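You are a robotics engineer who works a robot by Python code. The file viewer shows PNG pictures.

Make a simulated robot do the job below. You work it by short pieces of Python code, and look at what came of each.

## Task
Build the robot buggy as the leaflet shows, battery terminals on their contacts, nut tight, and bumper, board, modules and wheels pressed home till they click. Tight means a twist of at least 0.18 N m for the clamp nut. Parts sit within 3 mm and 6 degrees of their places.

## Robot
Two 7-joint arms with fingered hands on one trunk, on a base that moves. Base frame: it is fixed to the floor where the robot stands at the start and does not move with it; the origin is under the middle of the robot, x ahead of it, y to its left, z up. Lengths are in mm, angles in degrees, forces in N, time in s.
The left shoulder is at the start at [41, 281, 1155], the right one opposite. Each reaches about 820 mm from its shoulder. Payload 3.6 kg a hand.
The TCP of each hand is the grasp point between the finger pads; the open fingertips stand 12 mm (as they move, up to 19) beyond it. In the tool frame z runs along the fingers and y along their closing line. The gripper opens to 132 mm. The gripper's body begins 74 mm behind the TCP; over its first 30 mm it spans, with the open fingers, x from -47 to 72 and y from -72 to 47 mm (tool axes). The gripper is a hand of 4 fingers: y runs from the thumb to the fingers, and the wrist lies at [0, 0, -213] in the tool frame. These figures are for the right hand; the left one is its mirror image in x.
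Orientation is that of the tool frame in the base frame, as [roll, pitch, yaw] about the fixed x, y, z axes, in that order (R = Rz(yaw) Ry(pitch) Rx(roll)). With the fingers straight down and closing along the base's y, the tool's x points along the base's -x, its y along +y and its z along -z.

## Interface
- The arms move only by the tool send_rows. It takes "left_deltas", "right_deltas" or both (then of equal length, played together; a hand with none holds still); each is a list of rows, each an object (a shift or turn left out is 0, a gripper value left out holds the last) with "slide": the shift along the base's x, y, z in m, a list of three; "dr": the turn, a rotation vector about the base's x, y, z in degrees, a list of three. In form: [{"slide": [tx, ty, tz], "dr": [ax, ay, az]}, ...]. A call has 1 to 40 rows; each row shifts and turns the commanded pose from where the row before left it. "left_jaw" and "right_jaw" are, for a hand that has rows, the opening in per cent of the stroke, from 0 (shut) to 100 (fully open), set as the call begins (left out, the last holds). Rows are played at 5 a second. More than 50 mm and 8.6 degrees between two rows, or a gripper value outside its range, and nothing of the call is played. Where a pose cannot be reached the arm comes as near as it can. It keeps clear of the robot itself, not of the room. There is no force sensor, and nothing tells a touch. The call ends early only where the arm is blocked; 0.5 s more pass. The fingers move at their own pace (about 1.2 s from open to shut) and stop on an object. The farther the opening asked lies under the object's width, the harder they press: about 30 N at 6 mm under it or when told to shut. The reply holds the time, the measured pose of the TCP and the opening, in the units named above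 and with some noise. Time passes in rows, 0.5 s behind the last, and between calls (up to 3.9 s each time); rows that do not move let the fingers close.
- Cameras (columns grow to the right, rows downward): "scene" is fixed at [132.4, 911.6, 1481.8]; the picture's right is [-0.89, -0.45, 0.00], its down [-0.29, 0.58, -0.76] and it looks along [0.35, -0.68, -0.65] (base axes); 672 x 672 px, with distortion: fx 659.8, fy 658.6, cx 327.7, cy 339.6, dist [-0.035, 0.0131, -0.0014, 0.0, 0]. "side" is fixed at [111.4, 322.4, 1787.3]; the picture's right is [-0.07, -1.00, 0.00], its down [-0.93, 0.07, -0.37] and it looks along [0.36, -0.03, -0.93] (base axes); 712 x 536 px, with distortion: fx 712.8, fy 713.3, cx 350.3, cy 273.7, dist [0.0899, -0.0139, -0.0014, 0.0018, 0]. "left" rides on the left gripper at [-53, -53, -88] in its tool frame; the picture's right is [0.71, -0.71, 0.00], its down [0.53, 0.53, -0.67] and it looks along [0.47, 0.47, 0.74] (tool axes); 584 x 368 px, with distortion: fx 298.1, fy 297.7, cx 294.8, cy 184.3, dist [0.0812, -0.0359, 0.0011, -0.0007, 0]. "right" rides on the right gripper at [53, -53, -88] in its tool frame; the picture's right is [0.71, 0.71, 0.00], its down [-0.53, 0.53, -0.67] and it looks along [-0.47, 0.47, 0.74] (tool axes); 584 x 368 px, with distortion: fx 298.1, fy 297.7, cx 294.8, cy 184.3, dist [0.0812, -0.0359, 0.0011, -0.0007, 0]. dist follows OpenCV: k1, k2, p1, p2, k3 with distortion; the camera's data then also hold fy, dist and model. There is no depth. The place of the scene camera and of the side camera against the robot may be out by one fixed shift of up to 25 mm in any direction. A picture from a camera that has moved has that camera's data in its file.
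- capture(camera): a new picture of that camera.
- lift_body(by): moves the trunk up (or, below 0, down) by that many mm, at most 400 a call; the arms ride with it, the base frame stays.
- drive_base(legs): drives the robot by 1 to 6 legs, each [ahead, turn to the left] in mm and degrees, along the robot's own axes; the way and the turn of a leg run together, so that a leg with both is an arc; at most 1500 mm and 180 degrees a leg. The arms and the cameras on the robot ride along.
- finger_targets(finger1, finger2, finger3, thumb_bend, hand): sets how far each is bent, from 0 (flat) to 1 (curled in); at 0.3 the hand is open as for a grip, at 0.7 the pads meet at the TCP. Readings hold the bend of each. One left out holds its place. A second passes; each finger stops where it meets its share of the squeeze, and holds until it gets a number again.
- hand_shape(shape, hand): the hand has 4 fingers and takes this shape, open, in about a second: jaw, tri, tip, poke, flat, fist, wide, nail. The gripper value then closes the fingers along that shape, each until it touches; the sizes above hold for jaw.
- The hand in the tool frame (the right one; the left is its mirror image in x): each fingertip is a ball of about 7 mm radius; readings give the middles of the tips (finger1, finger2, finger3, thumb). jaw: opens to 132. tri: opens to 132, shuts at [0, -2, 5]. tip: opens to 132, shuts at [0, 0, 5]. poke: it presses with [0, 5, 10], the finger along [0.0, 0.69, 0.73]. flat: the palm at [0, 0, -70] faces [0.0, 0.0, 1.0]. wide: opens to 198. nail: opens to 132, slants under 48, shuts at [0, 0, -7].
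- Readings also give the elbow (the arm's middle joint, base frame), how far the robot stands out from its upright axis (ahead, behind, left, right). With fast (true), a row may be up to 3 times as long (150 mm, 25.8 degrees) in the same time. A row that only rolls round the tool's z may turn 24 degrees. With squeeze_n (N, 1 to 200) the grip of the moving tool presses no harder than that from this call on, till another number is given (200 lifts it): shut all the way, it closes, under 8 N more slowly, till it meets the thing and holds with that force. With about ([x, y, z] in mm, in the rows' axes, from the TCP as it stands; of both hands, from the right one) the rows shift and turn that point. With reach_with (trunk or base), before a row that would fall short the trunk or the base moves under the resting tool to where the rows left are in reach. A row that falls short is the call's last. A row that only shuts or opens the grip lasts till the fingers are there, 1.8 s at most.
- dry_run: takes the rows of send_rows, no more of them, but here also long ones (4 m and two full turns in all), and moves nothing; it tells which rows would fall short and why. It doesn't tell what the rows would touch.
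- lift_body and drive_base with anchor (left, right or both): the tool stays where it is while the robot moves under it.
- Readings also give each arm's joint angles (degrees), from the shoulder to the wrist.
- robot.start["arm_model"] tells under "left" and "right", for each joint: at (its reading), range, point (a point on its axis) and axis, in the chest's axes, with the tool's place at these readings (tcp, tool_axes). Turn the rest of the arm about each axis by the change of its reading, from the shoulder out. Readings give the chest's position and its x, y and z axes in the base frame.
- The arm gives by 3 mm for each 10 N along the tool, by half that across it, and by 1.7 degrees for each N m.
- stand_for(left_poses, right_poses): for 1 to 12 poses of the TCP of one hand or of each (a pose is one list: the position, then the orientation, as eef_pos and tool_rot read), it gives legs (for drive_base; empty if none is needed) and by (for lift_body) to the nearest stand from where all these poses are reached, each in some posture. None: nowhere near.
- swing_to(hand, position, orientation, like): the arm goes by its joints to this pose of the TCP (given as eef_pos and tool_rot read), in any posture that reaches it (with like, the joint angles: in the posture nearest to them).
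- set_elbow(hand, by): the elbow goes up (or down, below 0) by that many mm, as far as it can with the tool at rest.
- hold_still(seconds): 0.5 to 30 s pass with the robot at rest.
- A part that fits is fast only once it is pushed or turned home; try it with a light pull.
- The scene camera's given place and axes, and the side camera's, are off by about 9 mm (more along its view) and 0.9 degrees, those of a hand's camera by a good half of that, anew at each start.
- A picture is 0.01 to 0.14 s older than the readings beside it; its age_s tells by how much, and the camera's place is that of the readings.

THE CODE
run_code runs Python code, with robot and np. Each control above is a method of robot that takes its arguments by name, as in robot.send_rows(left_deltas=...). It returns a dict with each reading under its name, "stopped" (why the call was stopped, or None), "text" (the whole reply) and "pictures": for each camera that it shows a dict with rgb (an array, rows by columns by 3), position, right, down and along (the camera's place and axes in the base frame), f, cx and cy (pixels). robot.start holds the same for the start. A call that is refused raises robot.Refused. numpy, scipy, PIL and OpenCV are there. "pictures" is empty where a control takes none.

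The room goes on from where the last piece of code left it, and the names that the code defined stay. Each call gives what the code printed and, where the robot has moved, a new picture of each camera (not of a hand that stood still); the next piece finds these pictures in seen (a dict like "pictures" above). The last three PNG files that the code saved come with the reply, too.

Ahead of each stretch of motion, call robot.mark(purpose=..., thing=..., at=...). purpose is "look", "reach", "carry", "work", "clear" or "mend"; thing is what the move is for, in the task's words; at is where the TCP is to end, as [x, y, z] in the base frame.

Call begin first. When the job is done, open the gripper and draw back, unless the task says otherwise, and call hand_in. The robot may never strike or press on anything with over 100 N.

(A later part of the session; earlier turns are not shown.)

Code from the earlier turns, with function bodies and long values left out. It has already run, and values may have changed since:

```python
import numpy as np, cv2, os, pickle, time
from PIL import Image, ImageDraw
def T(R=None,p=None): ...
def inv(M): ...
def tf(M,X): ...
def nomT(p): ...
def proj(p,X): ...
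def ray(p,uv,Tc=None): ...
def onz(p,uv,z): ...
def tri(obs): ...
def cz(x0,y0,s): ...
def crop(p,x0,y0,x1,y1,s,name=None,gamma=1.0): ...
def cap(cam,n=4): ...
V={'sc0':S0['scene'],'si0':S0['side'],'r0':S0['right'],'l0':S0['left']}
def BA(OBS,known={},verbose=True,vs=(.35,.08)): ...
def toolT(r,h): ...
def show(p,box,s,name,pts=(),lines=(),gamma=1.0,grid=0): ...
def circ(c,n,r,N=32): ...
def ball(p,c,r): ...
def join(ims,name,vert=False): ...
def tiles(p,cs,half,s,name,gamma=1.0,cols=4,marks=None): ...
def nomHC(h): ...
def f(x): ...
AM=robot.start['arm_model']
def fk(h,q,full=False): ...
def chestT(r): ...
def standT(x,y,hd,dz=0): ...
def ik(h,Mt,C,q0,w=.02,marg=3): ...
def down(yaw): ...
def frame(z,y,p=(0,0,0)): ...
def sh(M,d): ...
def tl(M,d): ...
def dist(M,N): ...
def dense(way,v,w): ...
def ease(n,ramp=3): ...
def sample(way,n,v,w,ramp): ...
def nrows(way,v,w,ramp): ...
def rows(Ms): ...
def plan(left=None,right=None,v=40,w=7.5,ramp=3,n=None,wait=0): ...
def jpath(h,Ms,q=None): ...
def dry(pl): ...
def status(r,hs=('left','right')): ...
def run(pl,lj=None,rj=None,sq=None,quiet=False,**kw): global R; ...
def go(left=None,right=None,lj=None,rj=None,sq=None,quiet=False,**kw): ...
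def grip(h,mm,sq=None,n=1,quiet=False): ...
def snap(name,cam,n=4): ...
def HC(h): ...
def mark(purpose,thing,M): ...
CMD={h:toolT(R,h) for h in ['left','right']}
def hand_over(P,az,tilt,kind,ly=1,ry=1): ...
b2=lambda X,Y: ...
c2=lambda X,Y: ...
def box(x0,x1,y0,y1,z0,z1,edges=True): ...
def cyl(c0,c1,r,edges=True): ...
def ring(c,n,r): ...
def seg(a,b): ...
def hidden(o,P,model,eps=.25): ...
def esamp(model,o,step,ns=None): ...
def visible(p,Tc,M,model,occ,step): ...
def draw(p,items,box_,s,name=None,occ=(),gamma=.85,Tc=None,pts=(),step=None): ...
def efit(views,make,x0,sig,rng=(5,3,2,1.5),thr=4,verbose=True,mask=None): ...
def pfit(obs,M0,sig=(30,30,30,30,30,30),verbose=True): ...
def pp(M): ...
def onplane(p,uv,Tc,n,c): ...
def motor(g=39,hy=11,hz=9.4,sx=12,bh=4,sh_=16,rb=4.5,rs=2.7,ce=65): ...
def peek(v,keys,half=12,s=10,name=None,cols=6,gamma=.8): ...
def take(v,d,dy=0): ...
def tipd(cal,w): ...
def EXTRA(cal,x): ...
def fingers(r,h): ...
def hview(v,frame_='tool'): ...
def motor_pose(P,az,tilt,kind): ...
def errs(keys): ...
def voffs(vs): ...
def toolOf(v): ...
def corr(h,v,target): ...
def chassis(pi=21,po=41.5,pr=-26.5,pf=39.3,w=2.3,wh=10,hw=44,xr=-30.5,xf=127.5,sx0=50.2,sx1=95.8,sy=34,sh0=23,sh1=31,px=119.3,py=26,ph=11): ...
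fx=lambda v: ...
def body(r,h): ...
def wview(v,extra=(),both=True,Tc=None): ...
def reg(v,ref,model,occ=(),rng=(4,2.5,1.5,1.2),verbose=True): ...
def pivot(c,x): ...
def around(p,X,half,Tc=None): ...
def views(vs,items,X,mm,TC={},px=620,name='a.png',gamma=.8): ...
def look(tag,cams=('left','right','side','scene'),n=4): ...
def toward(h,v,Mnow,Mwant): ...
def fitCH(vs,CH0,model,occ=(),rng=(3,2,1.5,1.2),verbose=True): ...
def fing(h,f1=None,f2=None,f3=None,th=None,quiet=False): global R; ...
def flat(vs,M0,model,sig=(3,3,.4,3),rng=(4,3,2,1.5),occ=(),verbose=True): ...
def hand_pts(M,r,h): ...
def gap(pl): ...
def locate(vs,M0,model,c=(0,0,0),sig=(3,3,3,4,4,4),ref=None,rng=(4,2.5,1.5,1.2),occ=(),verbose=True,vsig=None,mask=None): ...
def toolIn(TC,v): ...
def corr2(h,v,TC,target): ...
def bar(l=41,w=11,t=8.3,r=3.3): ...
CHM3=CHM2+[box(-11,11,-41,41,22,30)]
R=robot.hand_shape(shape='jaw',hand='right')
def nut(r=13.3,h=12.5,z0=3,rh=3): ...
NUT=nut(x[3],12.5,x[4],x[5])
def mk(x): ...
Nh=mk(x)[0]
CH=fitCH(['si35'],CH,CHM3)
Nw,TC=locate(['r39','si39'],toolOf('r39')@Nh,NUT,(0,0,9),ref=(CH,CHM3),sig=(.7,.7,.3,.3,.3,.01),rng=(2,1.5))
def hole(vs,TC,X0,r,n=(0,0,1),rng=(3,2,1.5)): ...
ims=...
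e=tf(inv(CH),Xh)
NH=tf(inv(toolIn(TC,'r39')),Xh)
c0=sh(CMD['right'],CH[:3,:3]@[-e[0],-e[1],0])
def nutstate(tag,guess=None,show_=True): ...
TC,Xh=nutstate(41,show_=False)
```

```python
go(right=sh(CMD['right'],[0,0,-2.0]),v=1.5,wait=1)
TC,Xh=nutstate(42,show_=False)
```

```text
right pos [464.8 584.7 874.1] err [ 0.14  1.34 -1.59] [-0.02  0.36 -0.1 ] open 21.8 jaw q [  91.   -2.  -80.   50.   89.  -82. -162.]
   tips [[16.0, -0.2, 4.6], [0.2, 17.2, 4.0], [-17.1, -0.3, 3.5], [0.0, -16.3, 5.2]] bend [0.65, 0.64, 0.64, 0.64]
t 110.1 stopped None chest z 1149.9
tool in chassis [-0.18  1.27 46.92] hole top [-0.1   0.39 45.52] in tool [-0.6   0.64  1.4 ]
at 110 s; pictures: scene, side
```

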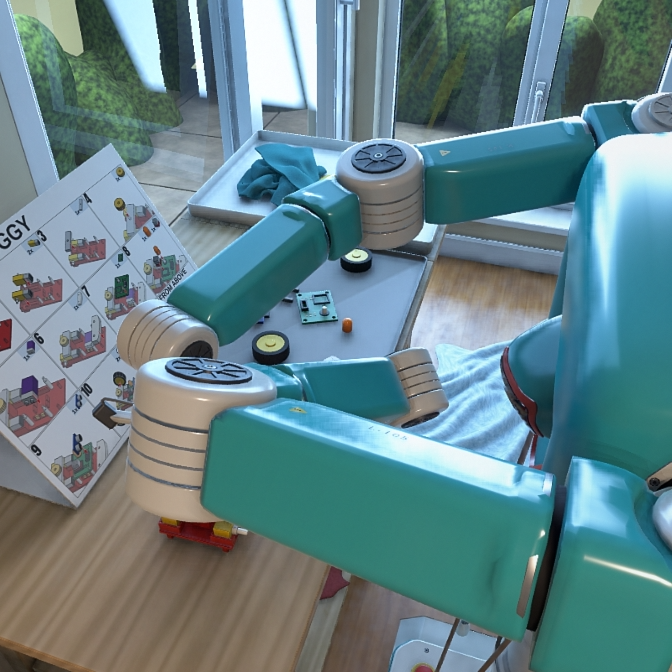

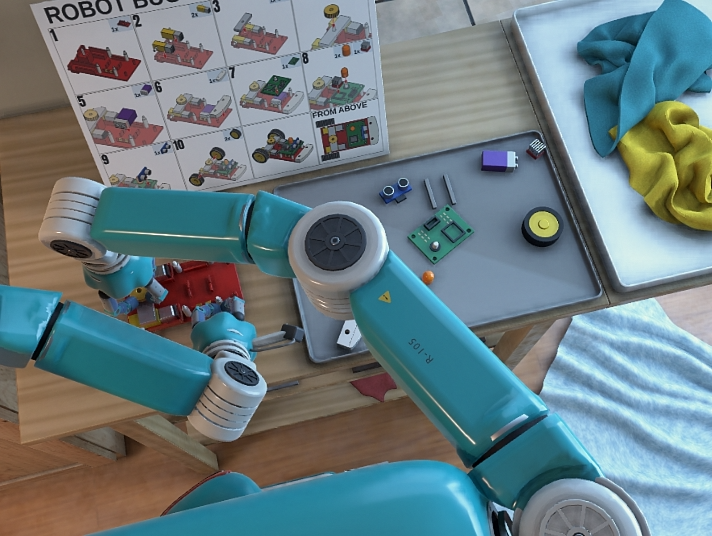

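```python
go(right=sh(CMD['right'],[0,0,-2.8]),v=1.5,wait=1)
TC,Xh=nutstate(43)
```

```text
right pos [464.4 583.5 873.1] err [-0.26  0.14  0.21] [ 0.06  0.31 -0.1 ] open 21.9 jaw q [  91.   -2.  -80.   50.   89.  -82. -162.]
   tips [[15.2, 0.0, 5.5], [0.2, 17.2, 4.0], [-17.1, -0.3, 3.5], [0.0, -16.3, 5.2]] bend [0.65, 0.64, 0.64, 0.64]
t 110.8 stopped None chest z 1150.3
tool in chassis [-0.11  1.44 46.35] hole top [-0.09  0.54 45.72] in tool [-0.65  0.61  0.63]
at 111 s; pictures: scene, side, a.png
```

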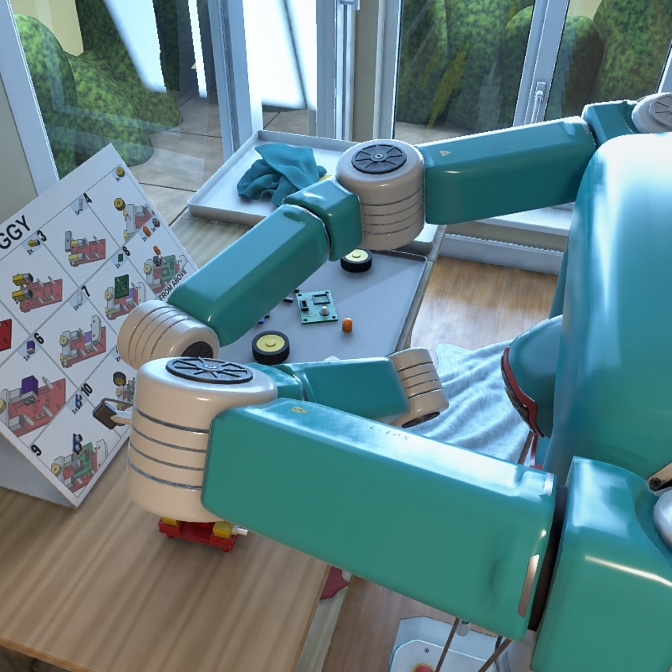

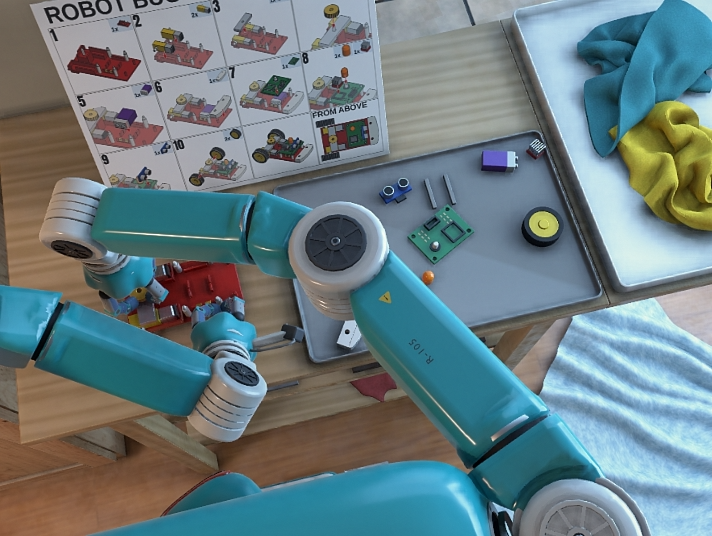

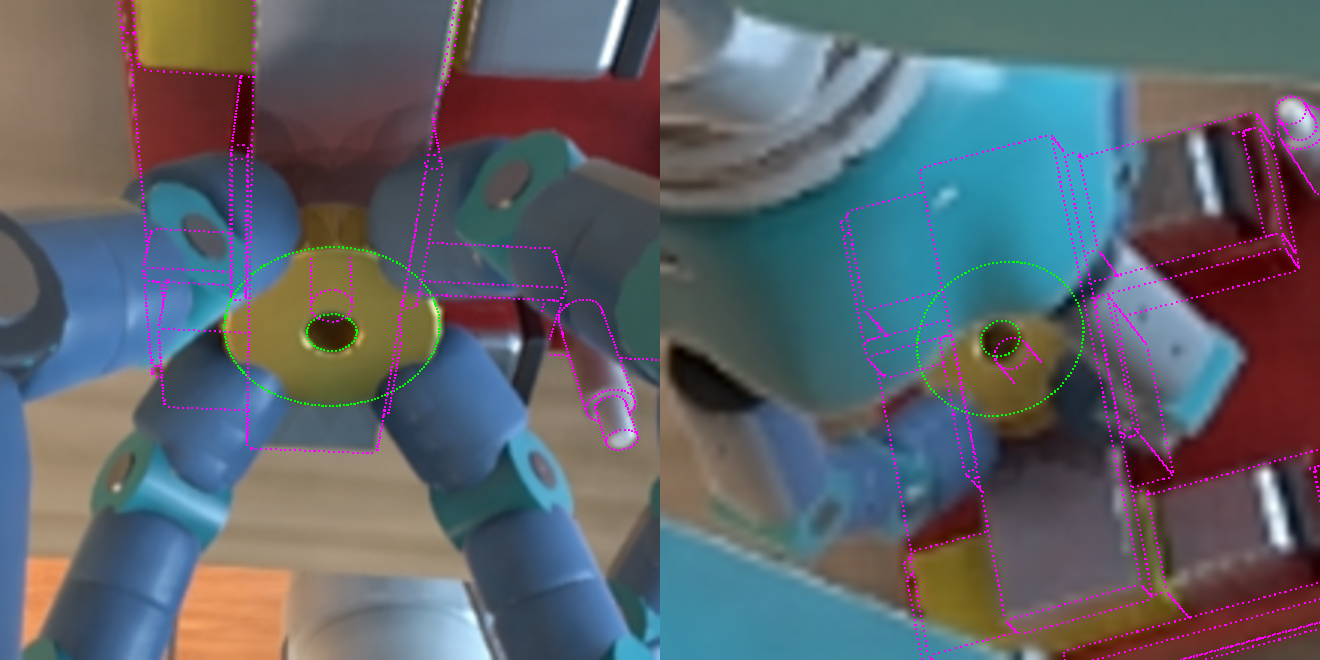

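```python
def spin(h,deg,dz=0,step=18,piv=(0,0,0),ramp=2):
    n=1
    while np.diff(ease(n,ramp)).max()*abs(deg)>step: n+=1
    M=CMD[h]; return {h:[sh(M@pivot(piv,[0,0,0,0,0,deg*u]),[0,0,dz*u]) for u in ease(n,ramp)]}
pl=spin('right',320,-0.5,piv=[-.6,.65,0]); print(len(pl['right']),dry(pl)); gap(pl)
arm=body(R,'left')[0]; AP=np.vstack([[np.r_[m[1]+t*(m[2]-m[1]),m[3]] for t in np.linspace(0,1,20)] for m in arm])
print('to left arm',[round((np.linalg.norm(hand_pts(M,R,'right')[:,None,:3]-AP[None,:,:3],axis=2)-hand_pts(M,R,'right')[:,None,3]-AP[None,:,3]).min()) for M in pl['right']])
```

```text
21 every row is in reach
right fingertips at the last pose, as now bent (base frame): [[479.0, 587.0, 866.0], [467.0, 568.0, 867.0], [448.0, 581.0, 867.0], [462.0, 600.0, 866.0]]
hand gap [29. 29. 34. 44. 39. 31. 28. 32. 30. 20. 24. 28. 31. 40. 41. 32. 28. 31. 39. 46. 42.]
lowest L [825. 825. 825. 825. 825. 825. 825. 825. 825. 825. 825. 825. 825. 825. 825. 825. 825. 825. 825. 825. 825.]
lowest R [852. 852. 852. 852. 852. 852. 852. 852. 852. 852. 852. 852. 852. 852. 852. 852. 852. 852. 852. 852. 852.]
to left arm [34, 34, 34, 34, 34, 34, 34, 34, 34, 34, 34, 33, 33, 33, 33, 33, 33, 33, 33, 33, 33]
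at 111 s; pictures: scene, side
```

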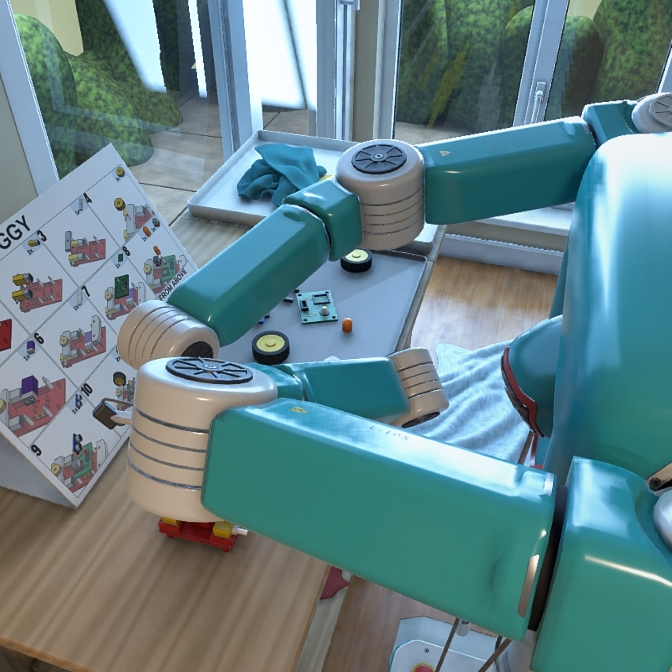

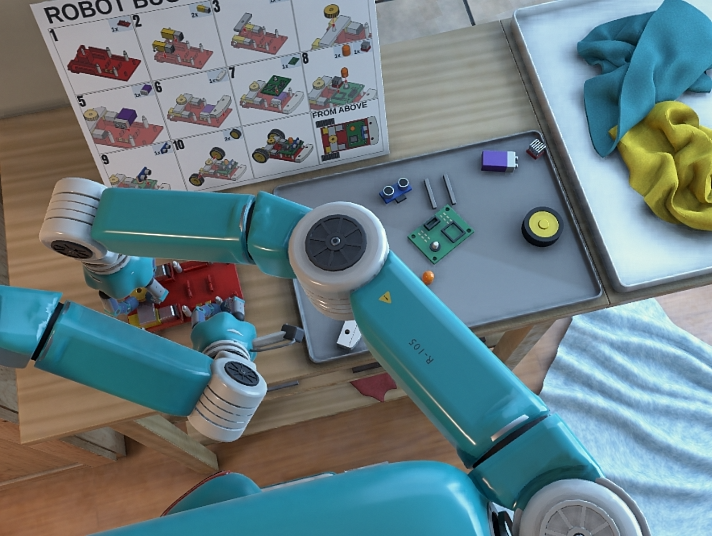

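```python
print(CHM3); print(NUT)
print(pp(CMD['right']),pp(CMD['left']))
```

```text
[('box', array([-30.5 , -44.49,  -3.  ]), array([126.69,  44.49,   0.  ]), True), ('box', array([-14. , -12.2,   0. ]), array([14. , 12.2, 22. ]), True), ('box', array([-14. , -12.2,  22. ]), array([-11.8,  12.2,  25.5]), True), ('box', array([ 11.8, -12.2,  22. ]), array([14. , 12.2, 25.5]), True), ('cyl', array([ 0.,  0., 22.]), array([ 0.,  0., 40.]), 2.7, True), ('box', array([-29.4 ,  18.63,   0.  ]), array([41.49, 21.52, 10.87]), True), ('box', array([-29.4 ,  21.52,   0.  ]), array([-26.52,  41.66,  10.87]), True), ('box', array([38.61, 21.52,  0.  ]), array([41.49, 41.66, 10.87]), True), ('box', array([-29.4 ,  41.66,   0.  ]), array([-21.  ,  44.55,  10.87]), True), ('box', array([-7.  , 41.66,  0.  ]), array([41.49, 44.55, 10.87]), True), ('cyl', array([119.05,  26.09,   0.  ]), array([119.05,  26.09,  10.02]), 2.7, True), ('cyl', array([50.31, 34.01,  0.  ]), array([50.31, 34.01, 23.17]), 4.0, True), ('cyl', array([50.31, 34.01, 23.17]), array([50.31, 34.01, 30.64]), 2.5, True), ('cyl', array([96.3 , 34.01,  0.  ]), array([96.3 , 34.01, 23.17]), 4.0, True), ('cyl', array([96.3 , 34.01, 23.17]), array([96.3 , 34.01, 30.64]), 2.5, True), ('box', array([-29.4 , -21.52,   0.  ]), array([ 41.49, -18.63,  10.87]), True), ('box', array([-29.4 , -41.66,   0.  ]), array([-26.52, -21.52,  10.87]), True), ('box', array([ 38.61, -41.66,   0.  ]), array([ 41.49, -21.52,  10.87]), True), ('box', array([-29.4 , -44.55,   0.  ]), array([-21.  , -41.66,  10.87]), True), ('box', array([ -7.  , -44.55,   0.  ]), array([ 41.49, -41.66,  10.87]), True), ('cyl', array([119.05, -26.09,   0.  ]), array([119.05, -26.09,  10.02]), 2.7, True), ('cyl', array([ 50.31, -34.01,   0.  ]), array([ 50.31, -34.01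,  23.17]), 4.0, True), ('cyl', array([ 50.31, -34.01,  23.17]), array([ 50.31, -34.01,  30.64]), 2.5, True), ('cyl', array([ 96.3 , -34.01,   0.  ]), array([ 96.3 , -34.01,  23.17]), 4.0, True), ('cyl', array([ 96.3 , -34.01,  23.17]), array([ 96.3 , -34.01,  30.64]), 2.5, True), ('box', array([-25.7,  22. ,   0. ]), array([13.3, 40.4, 22. ]), True), ('box', array([13.3, 22.5,  1. ]), array([38., 40., 21.]), False), ('box', array([-25.7, -40.4,   0. ]), array([ 13.3, -22. ,  22. ]), True), ('box', array([ 13.3, -40. ,   1. ]), array([ 38. , -22.5,  21. ]), False), ('box', array([-11., -41.,  22.]), array([11., 41., 30.]), True)]
[('cyl', array([0.  , 0.  , 4.21]), array([ 0. ,  0. , 12.5]), 13.508752156734294, True), ('ring', array([ 0. ,  0. , 12.5]), array([0., 0., 1.]), 3.1966410916795214)]
[464.66 583.36 872.89 180.     0.   -30.  ] [427.71 476.81 844.02 144.74  30.   136.79]
at 111 s; pictures: none, as the robot has not moved
```

```python
look(44)
join([Image.fromarray(V['r44']['rgb']),Image.fromarray(V['l44']['rgb'])],'b.png')
join([Image.fromarray(V['si44']['rgb']),Image.fromarray(V['sc44']['rgb'])],'c.png')
status(R)
print(AM['right']['range'])
```

```text
left pos [428.5 477.5 846. ] err [0.79 0.69 1.98] [-0.17  0.02 -0.17] open 4.4 jaw q [  90.   13. -104.  111. -142.   90.   -3.]
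   tips [[-9.0, -0.3, 4.8], [-0.1, 9.5, 5.3], [7.9, -0.9, 5.8], [0.0, -8.3, 4.4]] bend [0.69, 0.68, 0.69, 0.69]
right pos [464.4 583.5 873.1] err [-0.26  0.14  0.21] [ 0.06  0.31 -0.1 ] open 21.9 jaw q [  91.   -2.  -80.   50.   89.  -82. -162.]
   tips [[15.2, 0.0, 5.5], [0.2, 17.2, 4.0], [-17.1, -0.3, 3.5], [0.0, -16.3, 5.2]] bend [0.65, 0.64, 0.64, 0.64]
t 110.8 stopped None chest z 1150.3
[[-66.0, 170.0], [-23.0, 147.0], [-147.0, 147.0], [2.0, 144.0], [-164.0, 164.0], [-115.0, 115.0], [-172.0, 172.0]]
at 111 s; pictures: b.png, c.png
```

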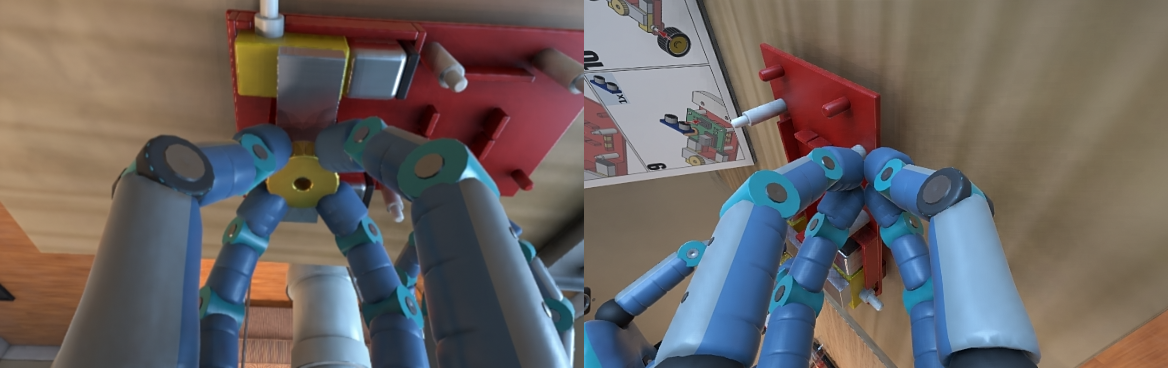

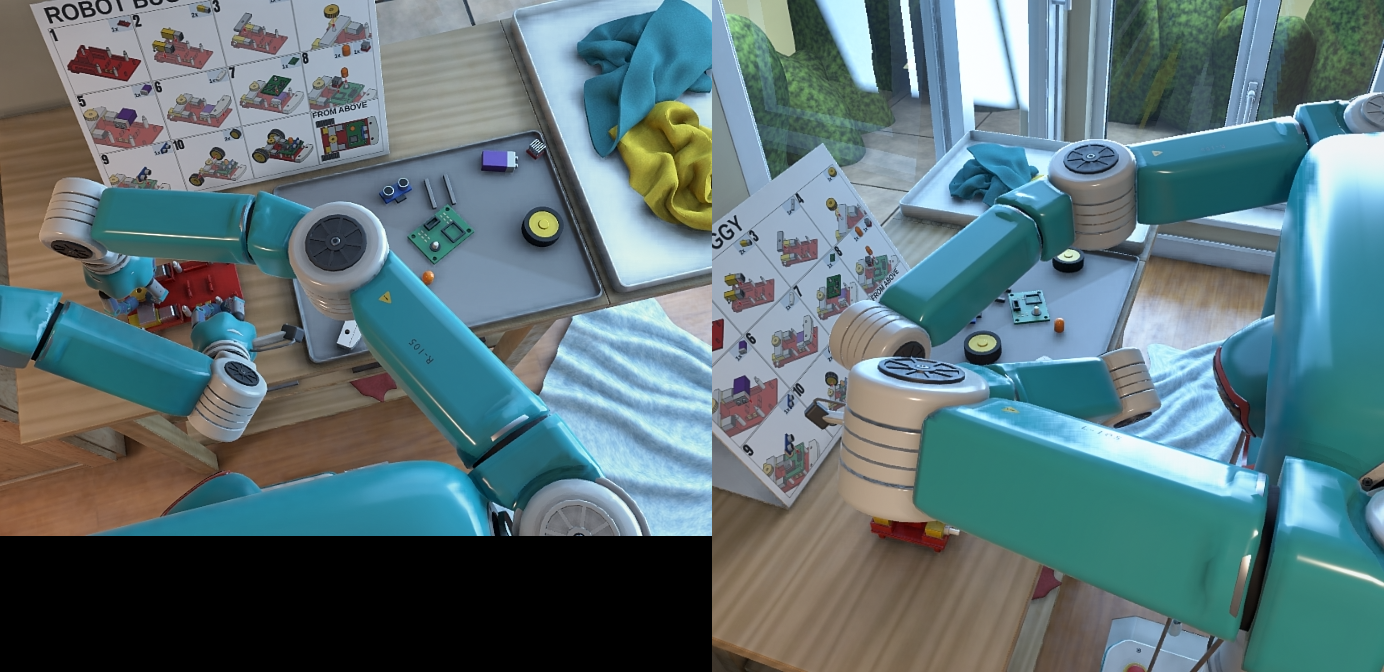

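```python
pl=spin('right',320,-0.5,piv=[-.6,.65,0])
print(len(pl['right']))
mark('work','clamp nut',pl['right'][-1])
try:
    run(pl,sq=14)
    TC,Xh=nutstate(45)
except robot.Refused as e: print('refused',e)
```

```text
21
right pos [465.  583.7 872.9] err [ 0.7  -0.14  0.51] [-0.17  0.38 -0.1 ] open 22.2 jaw q [ 92.  -2. -82.  50.  92. -80. 158.]
   tips [[15.9, 0.2, 5.2], [0.2, 17.2, 4.0], [-17.1, -0.3, 3.5], [0.0, -16.3, 5.2]] bend [0.65, 0.64, 0.64, 0.64]
t 115.3 stopped None chest z 1147.2
tool in chassis [-1.44  0.98 46.37] hole top [-0.74  0.5  45.52] in tool [-0.46  0.7   0.86]
at 115 s; pictures: scene, right, side, a.png
```

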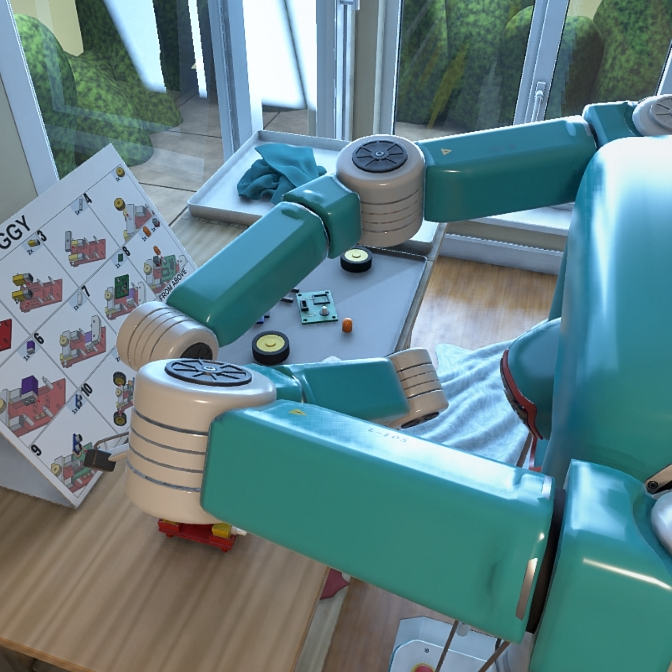

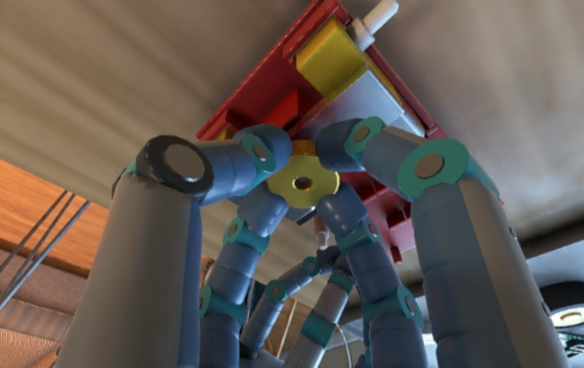

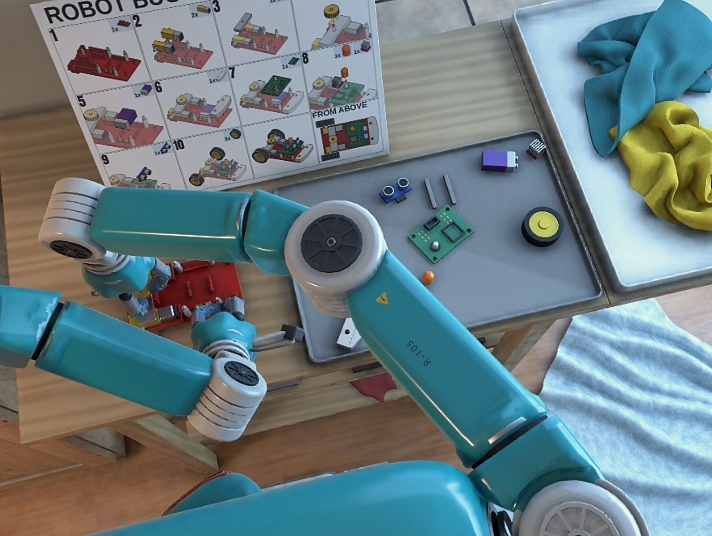

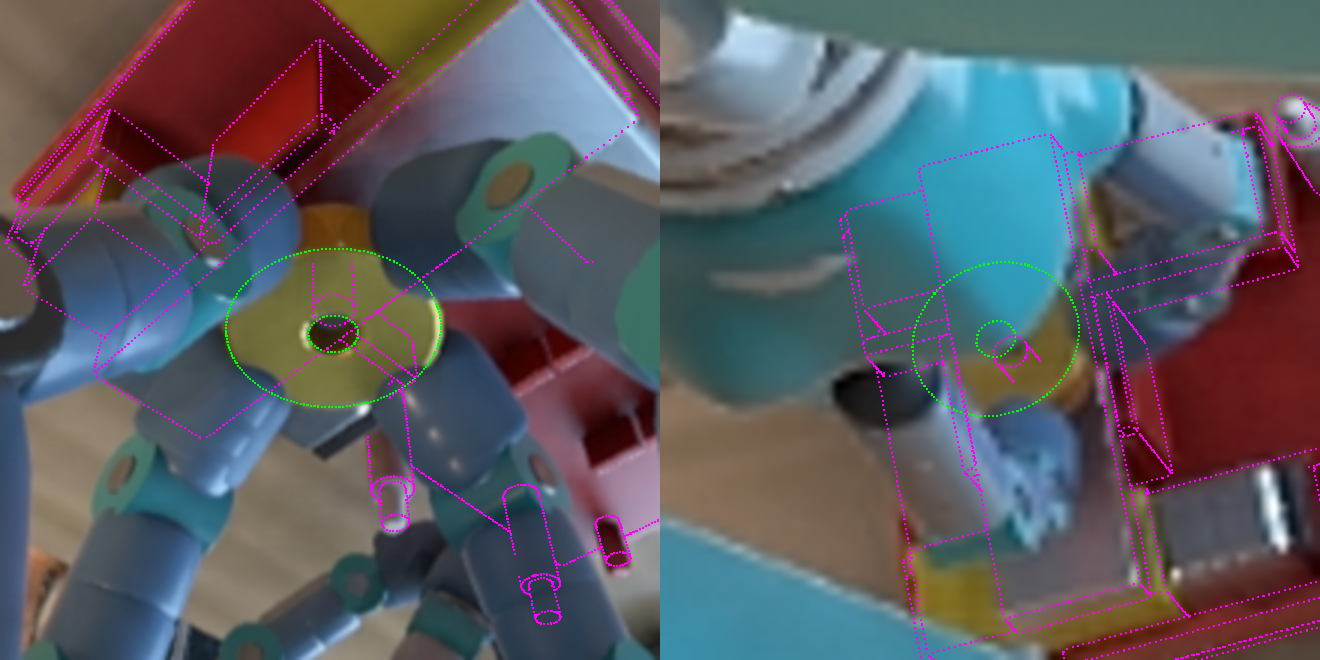

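```python
p=snap('r46','right',16)
for v in ['r43','r44','r45','r46']:
    if v in V:
        print(v,pp(toolOf(v)),V[v]['sd'],V[v]['cmd']['right'][:3,3])
join([crop(V[v],220,110,380,250,4.1,gamma=.8) for v in ['r44','r46']],'a.png')
look(46,('left','side','scene'))
CH2=fitCH(['r46','l46','si46','sc46'],CH,CHM3,occ=[(toolOf('r46')@Nh,NUT)])
print(pp(CH),pp(CH2))
join([draw(V[k],[(CH,CHM3)],b,s_,occ=wview(k)[2][:1]) for k,b,s_ in (('r46',(170,0,470,280),2.4),('l46',(150,30,340,320),2.3))],'b.png')
```

```text
r43 [464.92 583.7  872.98 179.82   0.23 -30.12] [0. 0. 0.] [464.66 583.36 872.89]
r44 [464.92 583.7  872.98 179.82   0.23 -30.12] [0. 0. 0.] [464.66 583.36 872.89]
r45 [464.37 583.37 871.56 179.87   0.26   9.83] [0. 0. 0.] [464.3  583.84 872.39]
r46 [464.37 583.37 871.56 179.87   0.26   9.83] [0. 0. 0.] [464.3  583.84 872.39]
fit [ 0.43 -0.14 -0.81] | n [(1004, 1236), (492, 798), (331, 357), (257, 330)] med px [0.41, 0.43, 0.37, 0.39]
[463.87 582.46 825.49   0.     0.   -78.48] [463.82 582.01 825.49   0.     0.   -79.29]
at 115 s; pictures: a.png, b.png
```

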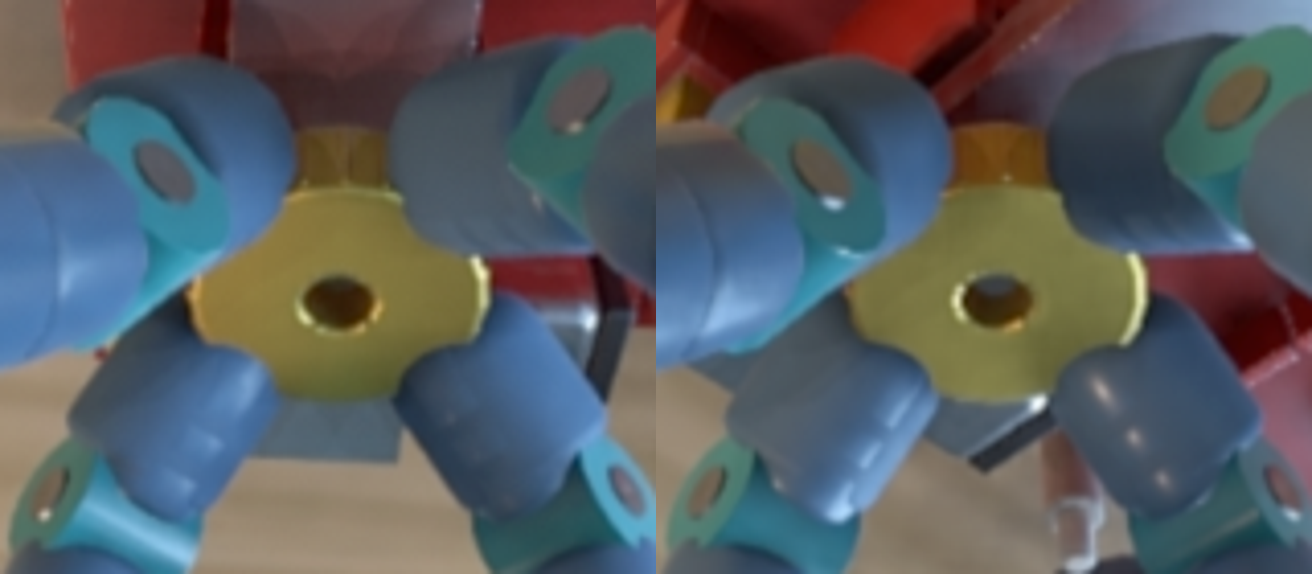

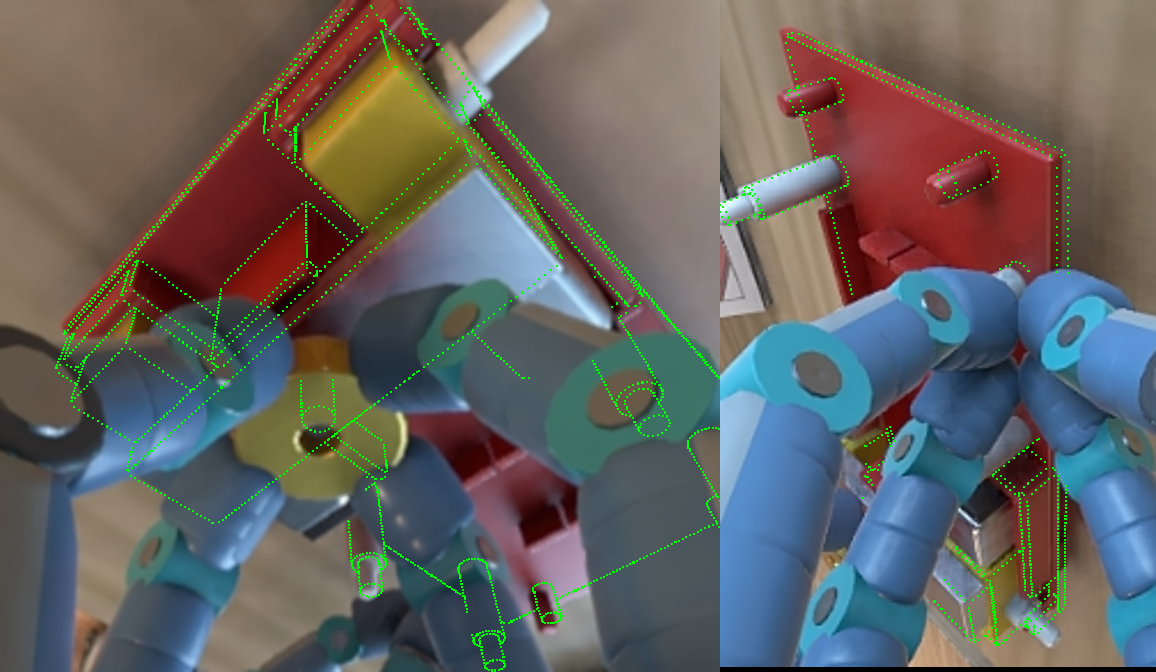

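```python
CH=CH2
mark('work','clamp nut',CMD['right'])
pl=spin('right',-320,-0.6,step=23,piv=[-.6,.65,0])
pl['right']=[pl['right'][0]]+pl['right']
run(pl,rj=35)
look(47,('right',))
print(pp(toolOf('r47')),pp(CMD['right']))
grip('right',0,sq=12)
look(48,('right','left'))
print(pp(toolOf('r48')),pp(CMD['right']))
join([crop(V[v],220,110,380,250,4.1,gamma=.8) for v in ['r47','r48']],'a.png')
```

```text
right pos [464.7 584.1 872.5] err [0.04 0.74 0.71] [-0.02  0.36  0.4 ] open 35.3 jaw q [  92.   -2.  -81.   50.   91.  -81. -163.]
   tips [[24.0, -0.5, 5.1], [-0.5, 23.7, 5.0], [-22.5, 0.8, 5.2], [0.0, -24.2, 4.3]] bend [0.59, 0.6, 0.6, 0.59]
t 119.9 stopped None chest z 1146.9
[465.19 583.56 870.02 179.72   0.28 -29.78] [464.66 583.36 871.79 180.     0.   -30.  ]
right pos [465.7 583.9 871.5] err [ 1.04  0.54 -0.29] [-0.07  0.27  0.  ] open 21.4 jaw q [  92.   -2.  -81.   50.   91.  -81. -162.]
   tips [[16.8, -0.2, 4.8], [-0.1, 18.1, 4.8], [-15.9, 0.2, 4.7], [0.2, -16.2, 5.3]] bend [0.64, 0.63, 0.64, 0.64]
t 121.2 stopped None chest z 1146.9
[463.92 584.02 871.61 179.87   0.2  -30.03] [464.66 583.36 871.79 180.     0.   -30.  ]
at 121 s; pictures: scene, right, side, a.png
```

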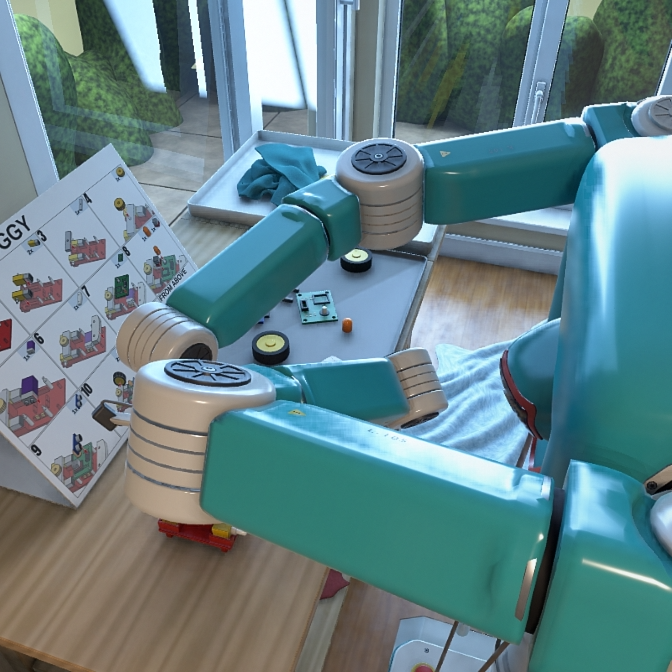

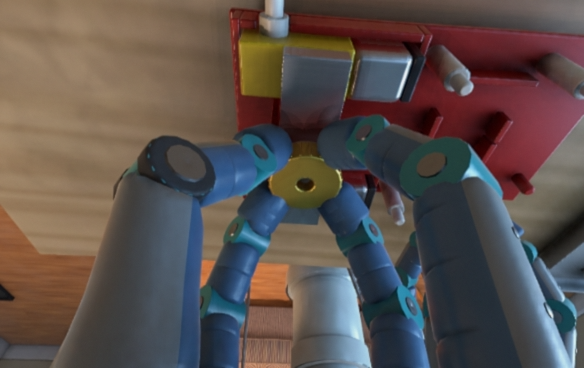

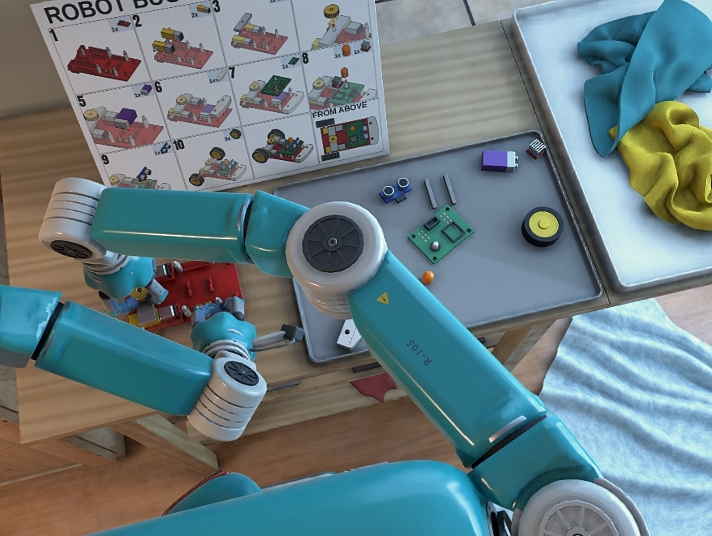

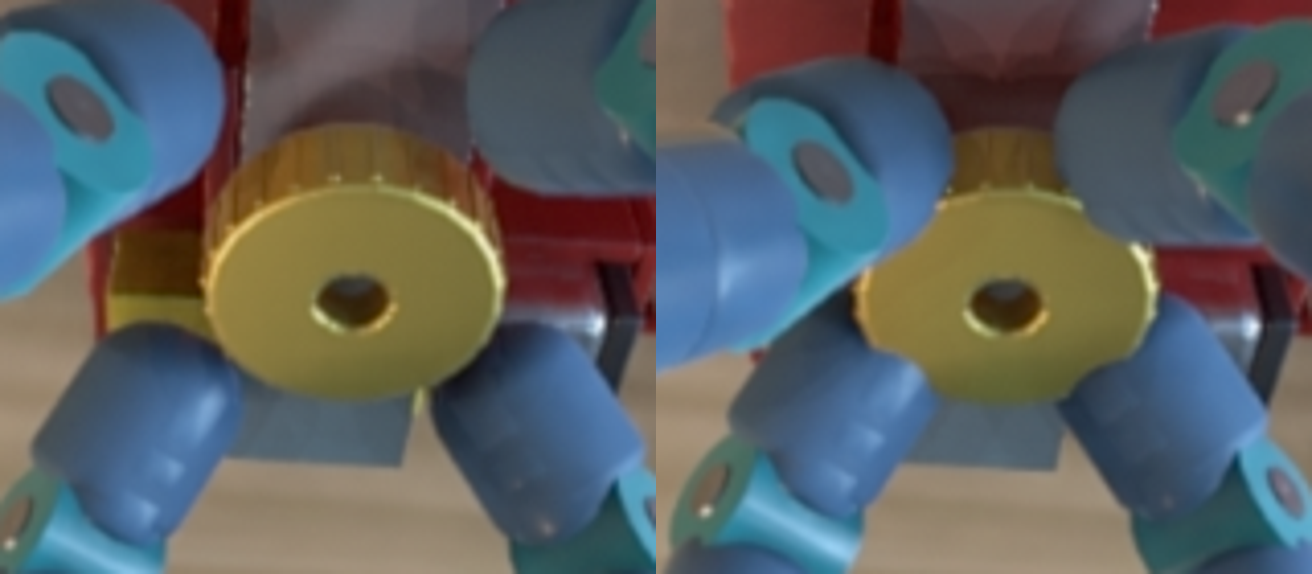

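```python
def nutz(v,z0=44.5,show_=False):
    Tc=reg(v,CH,CHM3,[(CH@T(None,[0,0,z0-12.5]),NUT)],verbose=False,rng=(5,3,2,1.5,1.2))
    Tt=Tc@inv(HC('right'))
    x=efit([(V[v],Tc,[])],lambda x:(CH@T(None,[x[0],x[1],z0+x[2]]),[ring([0,0,0],[0,0,1],3.1)]),[0,0,0],[.03,.03,3],rng=(4,3,2),verbose=False)
    x2=efit([(V[v],Tc,[])],lambda x:(CH@T(None,[x[0],x[1],z0+x[2]]),[ring([0,0,0],[0,0,1],3.1)]),[0,0,x[2]],[.5,.5,.03],rng=(3,2),verbose=False)
    print(v,'tool in ch',pp(inv(CH)@Tt),'nut top',round(z0+x[2],2),'lat',x2[:2])
    if show_: return draw(V[v],[(CH@T(None,[0,0,z0+x[2]-12.5]),NUT+[ring([0,0,12.5],[0,0,1],3.1)]),(CH,CHM3,0)],(200,0,480,260),2.4,Tc=Tc,occ=wview(v,Tc=Tc)[2][:1])
    return Tc
for v in ['r44','r46']: nutz(v)
join([nutz(v,show_=True) for v in ['r47','r48']],'a.png')
```

```text
r44 tool in ch [  -0.12    1.24   46.01 -180.      0.48   48.51] nut top 45.0 lat [-0.06  0.  ]
r46 tool in ch [  -1.39    0.9    46.45 -180.      0.4    89.21] nut top 44.7 lat [-0.1  -0.12]
r47 tool in ch [ -1.38   0.85  45.32 179.9    0.66  49.61] nut top 44.31 lat [0.04 0.01]
r48 tool in ch [  -1.09    0.92   44.59 -179.99    0.44   49.37] nut top 44.14 lat [0.   0.01]
at 121 s; pictures: a.png
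```

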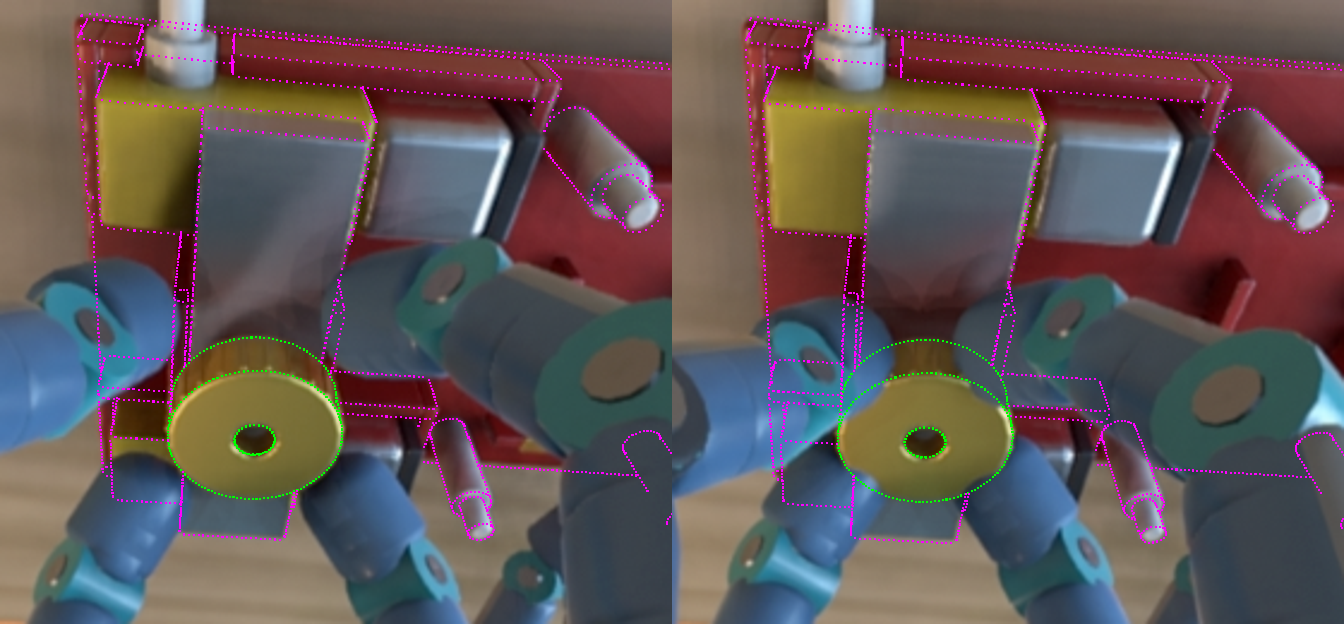

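```python
PIV=[-.3,.9,0]
pl=spin('right',320,-0.9,step=21,piv=PIV)
mark('work','clamp nut',pl['right'][-1])
run(pl,sq=12)
look(49,('right','left'))
join([nutz('r49',43.5,show_=True),crop(V['l49'],150,30,340,320,2.15)],'a.png')
CH2=fitCH(['r49','l49'],CH,CHM3,occ=[(toolOf('r49')@Nh,NUT)]); print(pp(CH2))
```

```text
right pos [463.4 584.1 869.5] err [-0.69  0.43 -1.39] [-0.07  0.39 -0.1 ] open 21.8 jaw q [ 92.  -2. -82.  50.  91. -80. 157.]
   tips [[15.3, -0.1, 5.5], [-0.5, 17.5, 4.9], [-16.7, 0.7, 4.1], [-0.2, -15.0, 3.6]] bend [0.64, 0.64, 0.65, 0.64]
t 125.0 stopped None chest z 1149.1
r49 tool in ch [  -1.78    1.07   43.51 -179.99    0.4    89.85] nut top 42.81 lat [0.18 0.36]
fit [0.17 0.74 0.17] | n [(796, 1259), (501, 809)] med px [0.47, 0.56]
[464.57 581.98 825.49   0.     0.   -79.11]
at 125 s; pictures: scene, right, side, a.png
```

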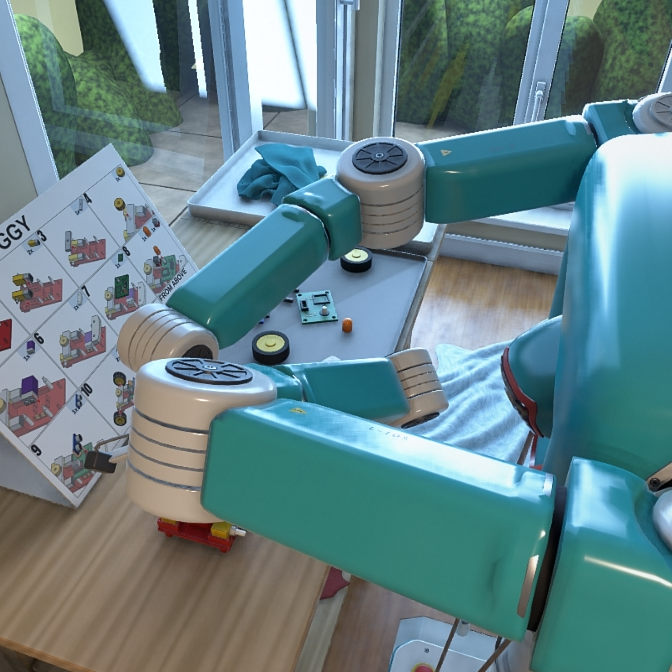

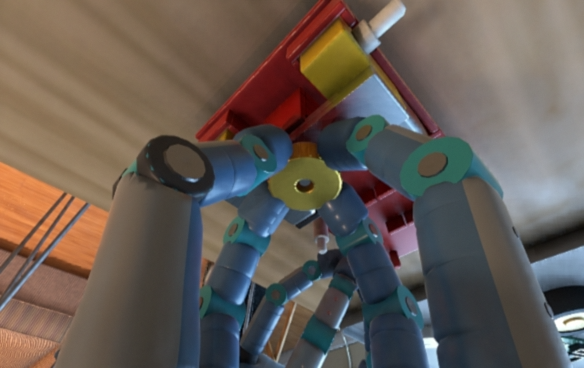

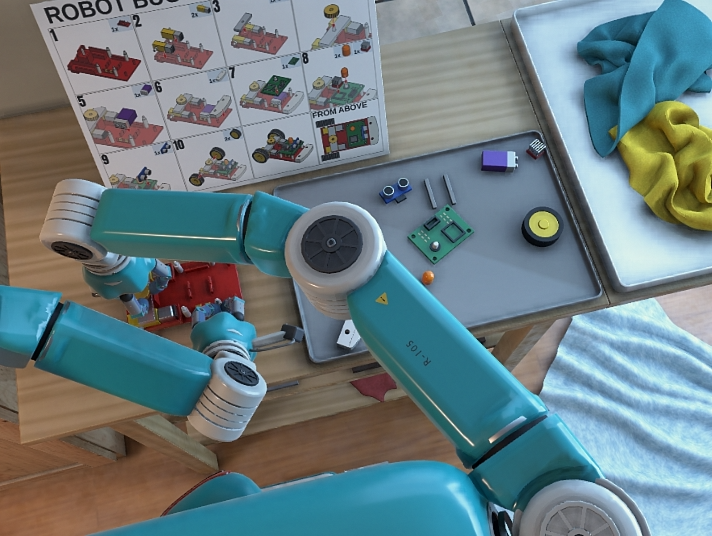

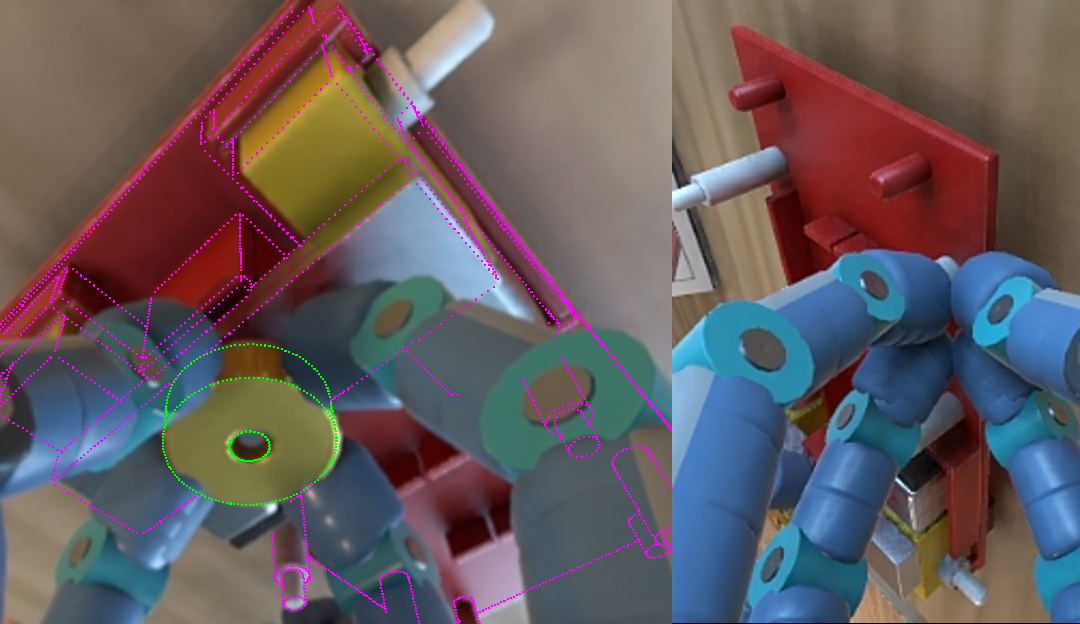

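```python
pl=spin('right',-320,-0.2,step=23,piv=PIV)
pl['right']=[pl['right'][0]]+pl['right']
mark('work','clamp nut',pl['right'][-1])
run(pl,rj=35,quiet=True)
look(50,('right',))
grip('right',0,sq=12)
look(51,('right','left'))
join([nutz(v,43,show_=True) for v in ['r50','r51']],'a.png')
join([crop(V[v],220,110,380,250,4.1,gamma=.8) for v in ['r47','r50']],'b.png')
```

```text
right pos [464.4 583.5 869.6] err [-0.26  0.14 -1.09] [ 0.22 -0.01 -0.3 ] open 23.0 jaw q [  92.   -2.  -82.   51.   91.  -80. -162.]
   tips [[16.3, -0.3, 4.0], [0.3, 17.9, 4.1], [-16.1, 0.3, 5.5], [0.0, -16.7, 3.9]] bend [0.64, 0.64, 0.64, 0.63]
t 131.0 stopped None chest z 1145.4
r50 tool in ch [  -0.01    1.2    44.12 -179.43    0.52   50.01] nut top 43.62 lat [-0.01  0.01]
r51 tool in ch [  -0.15    0.63   42.43 -179.57    0.27   49.75] nut top 43.22 lat [-0.11  0.02]
at 131 s; pictures: scene, right, side, a.png, b.png
```

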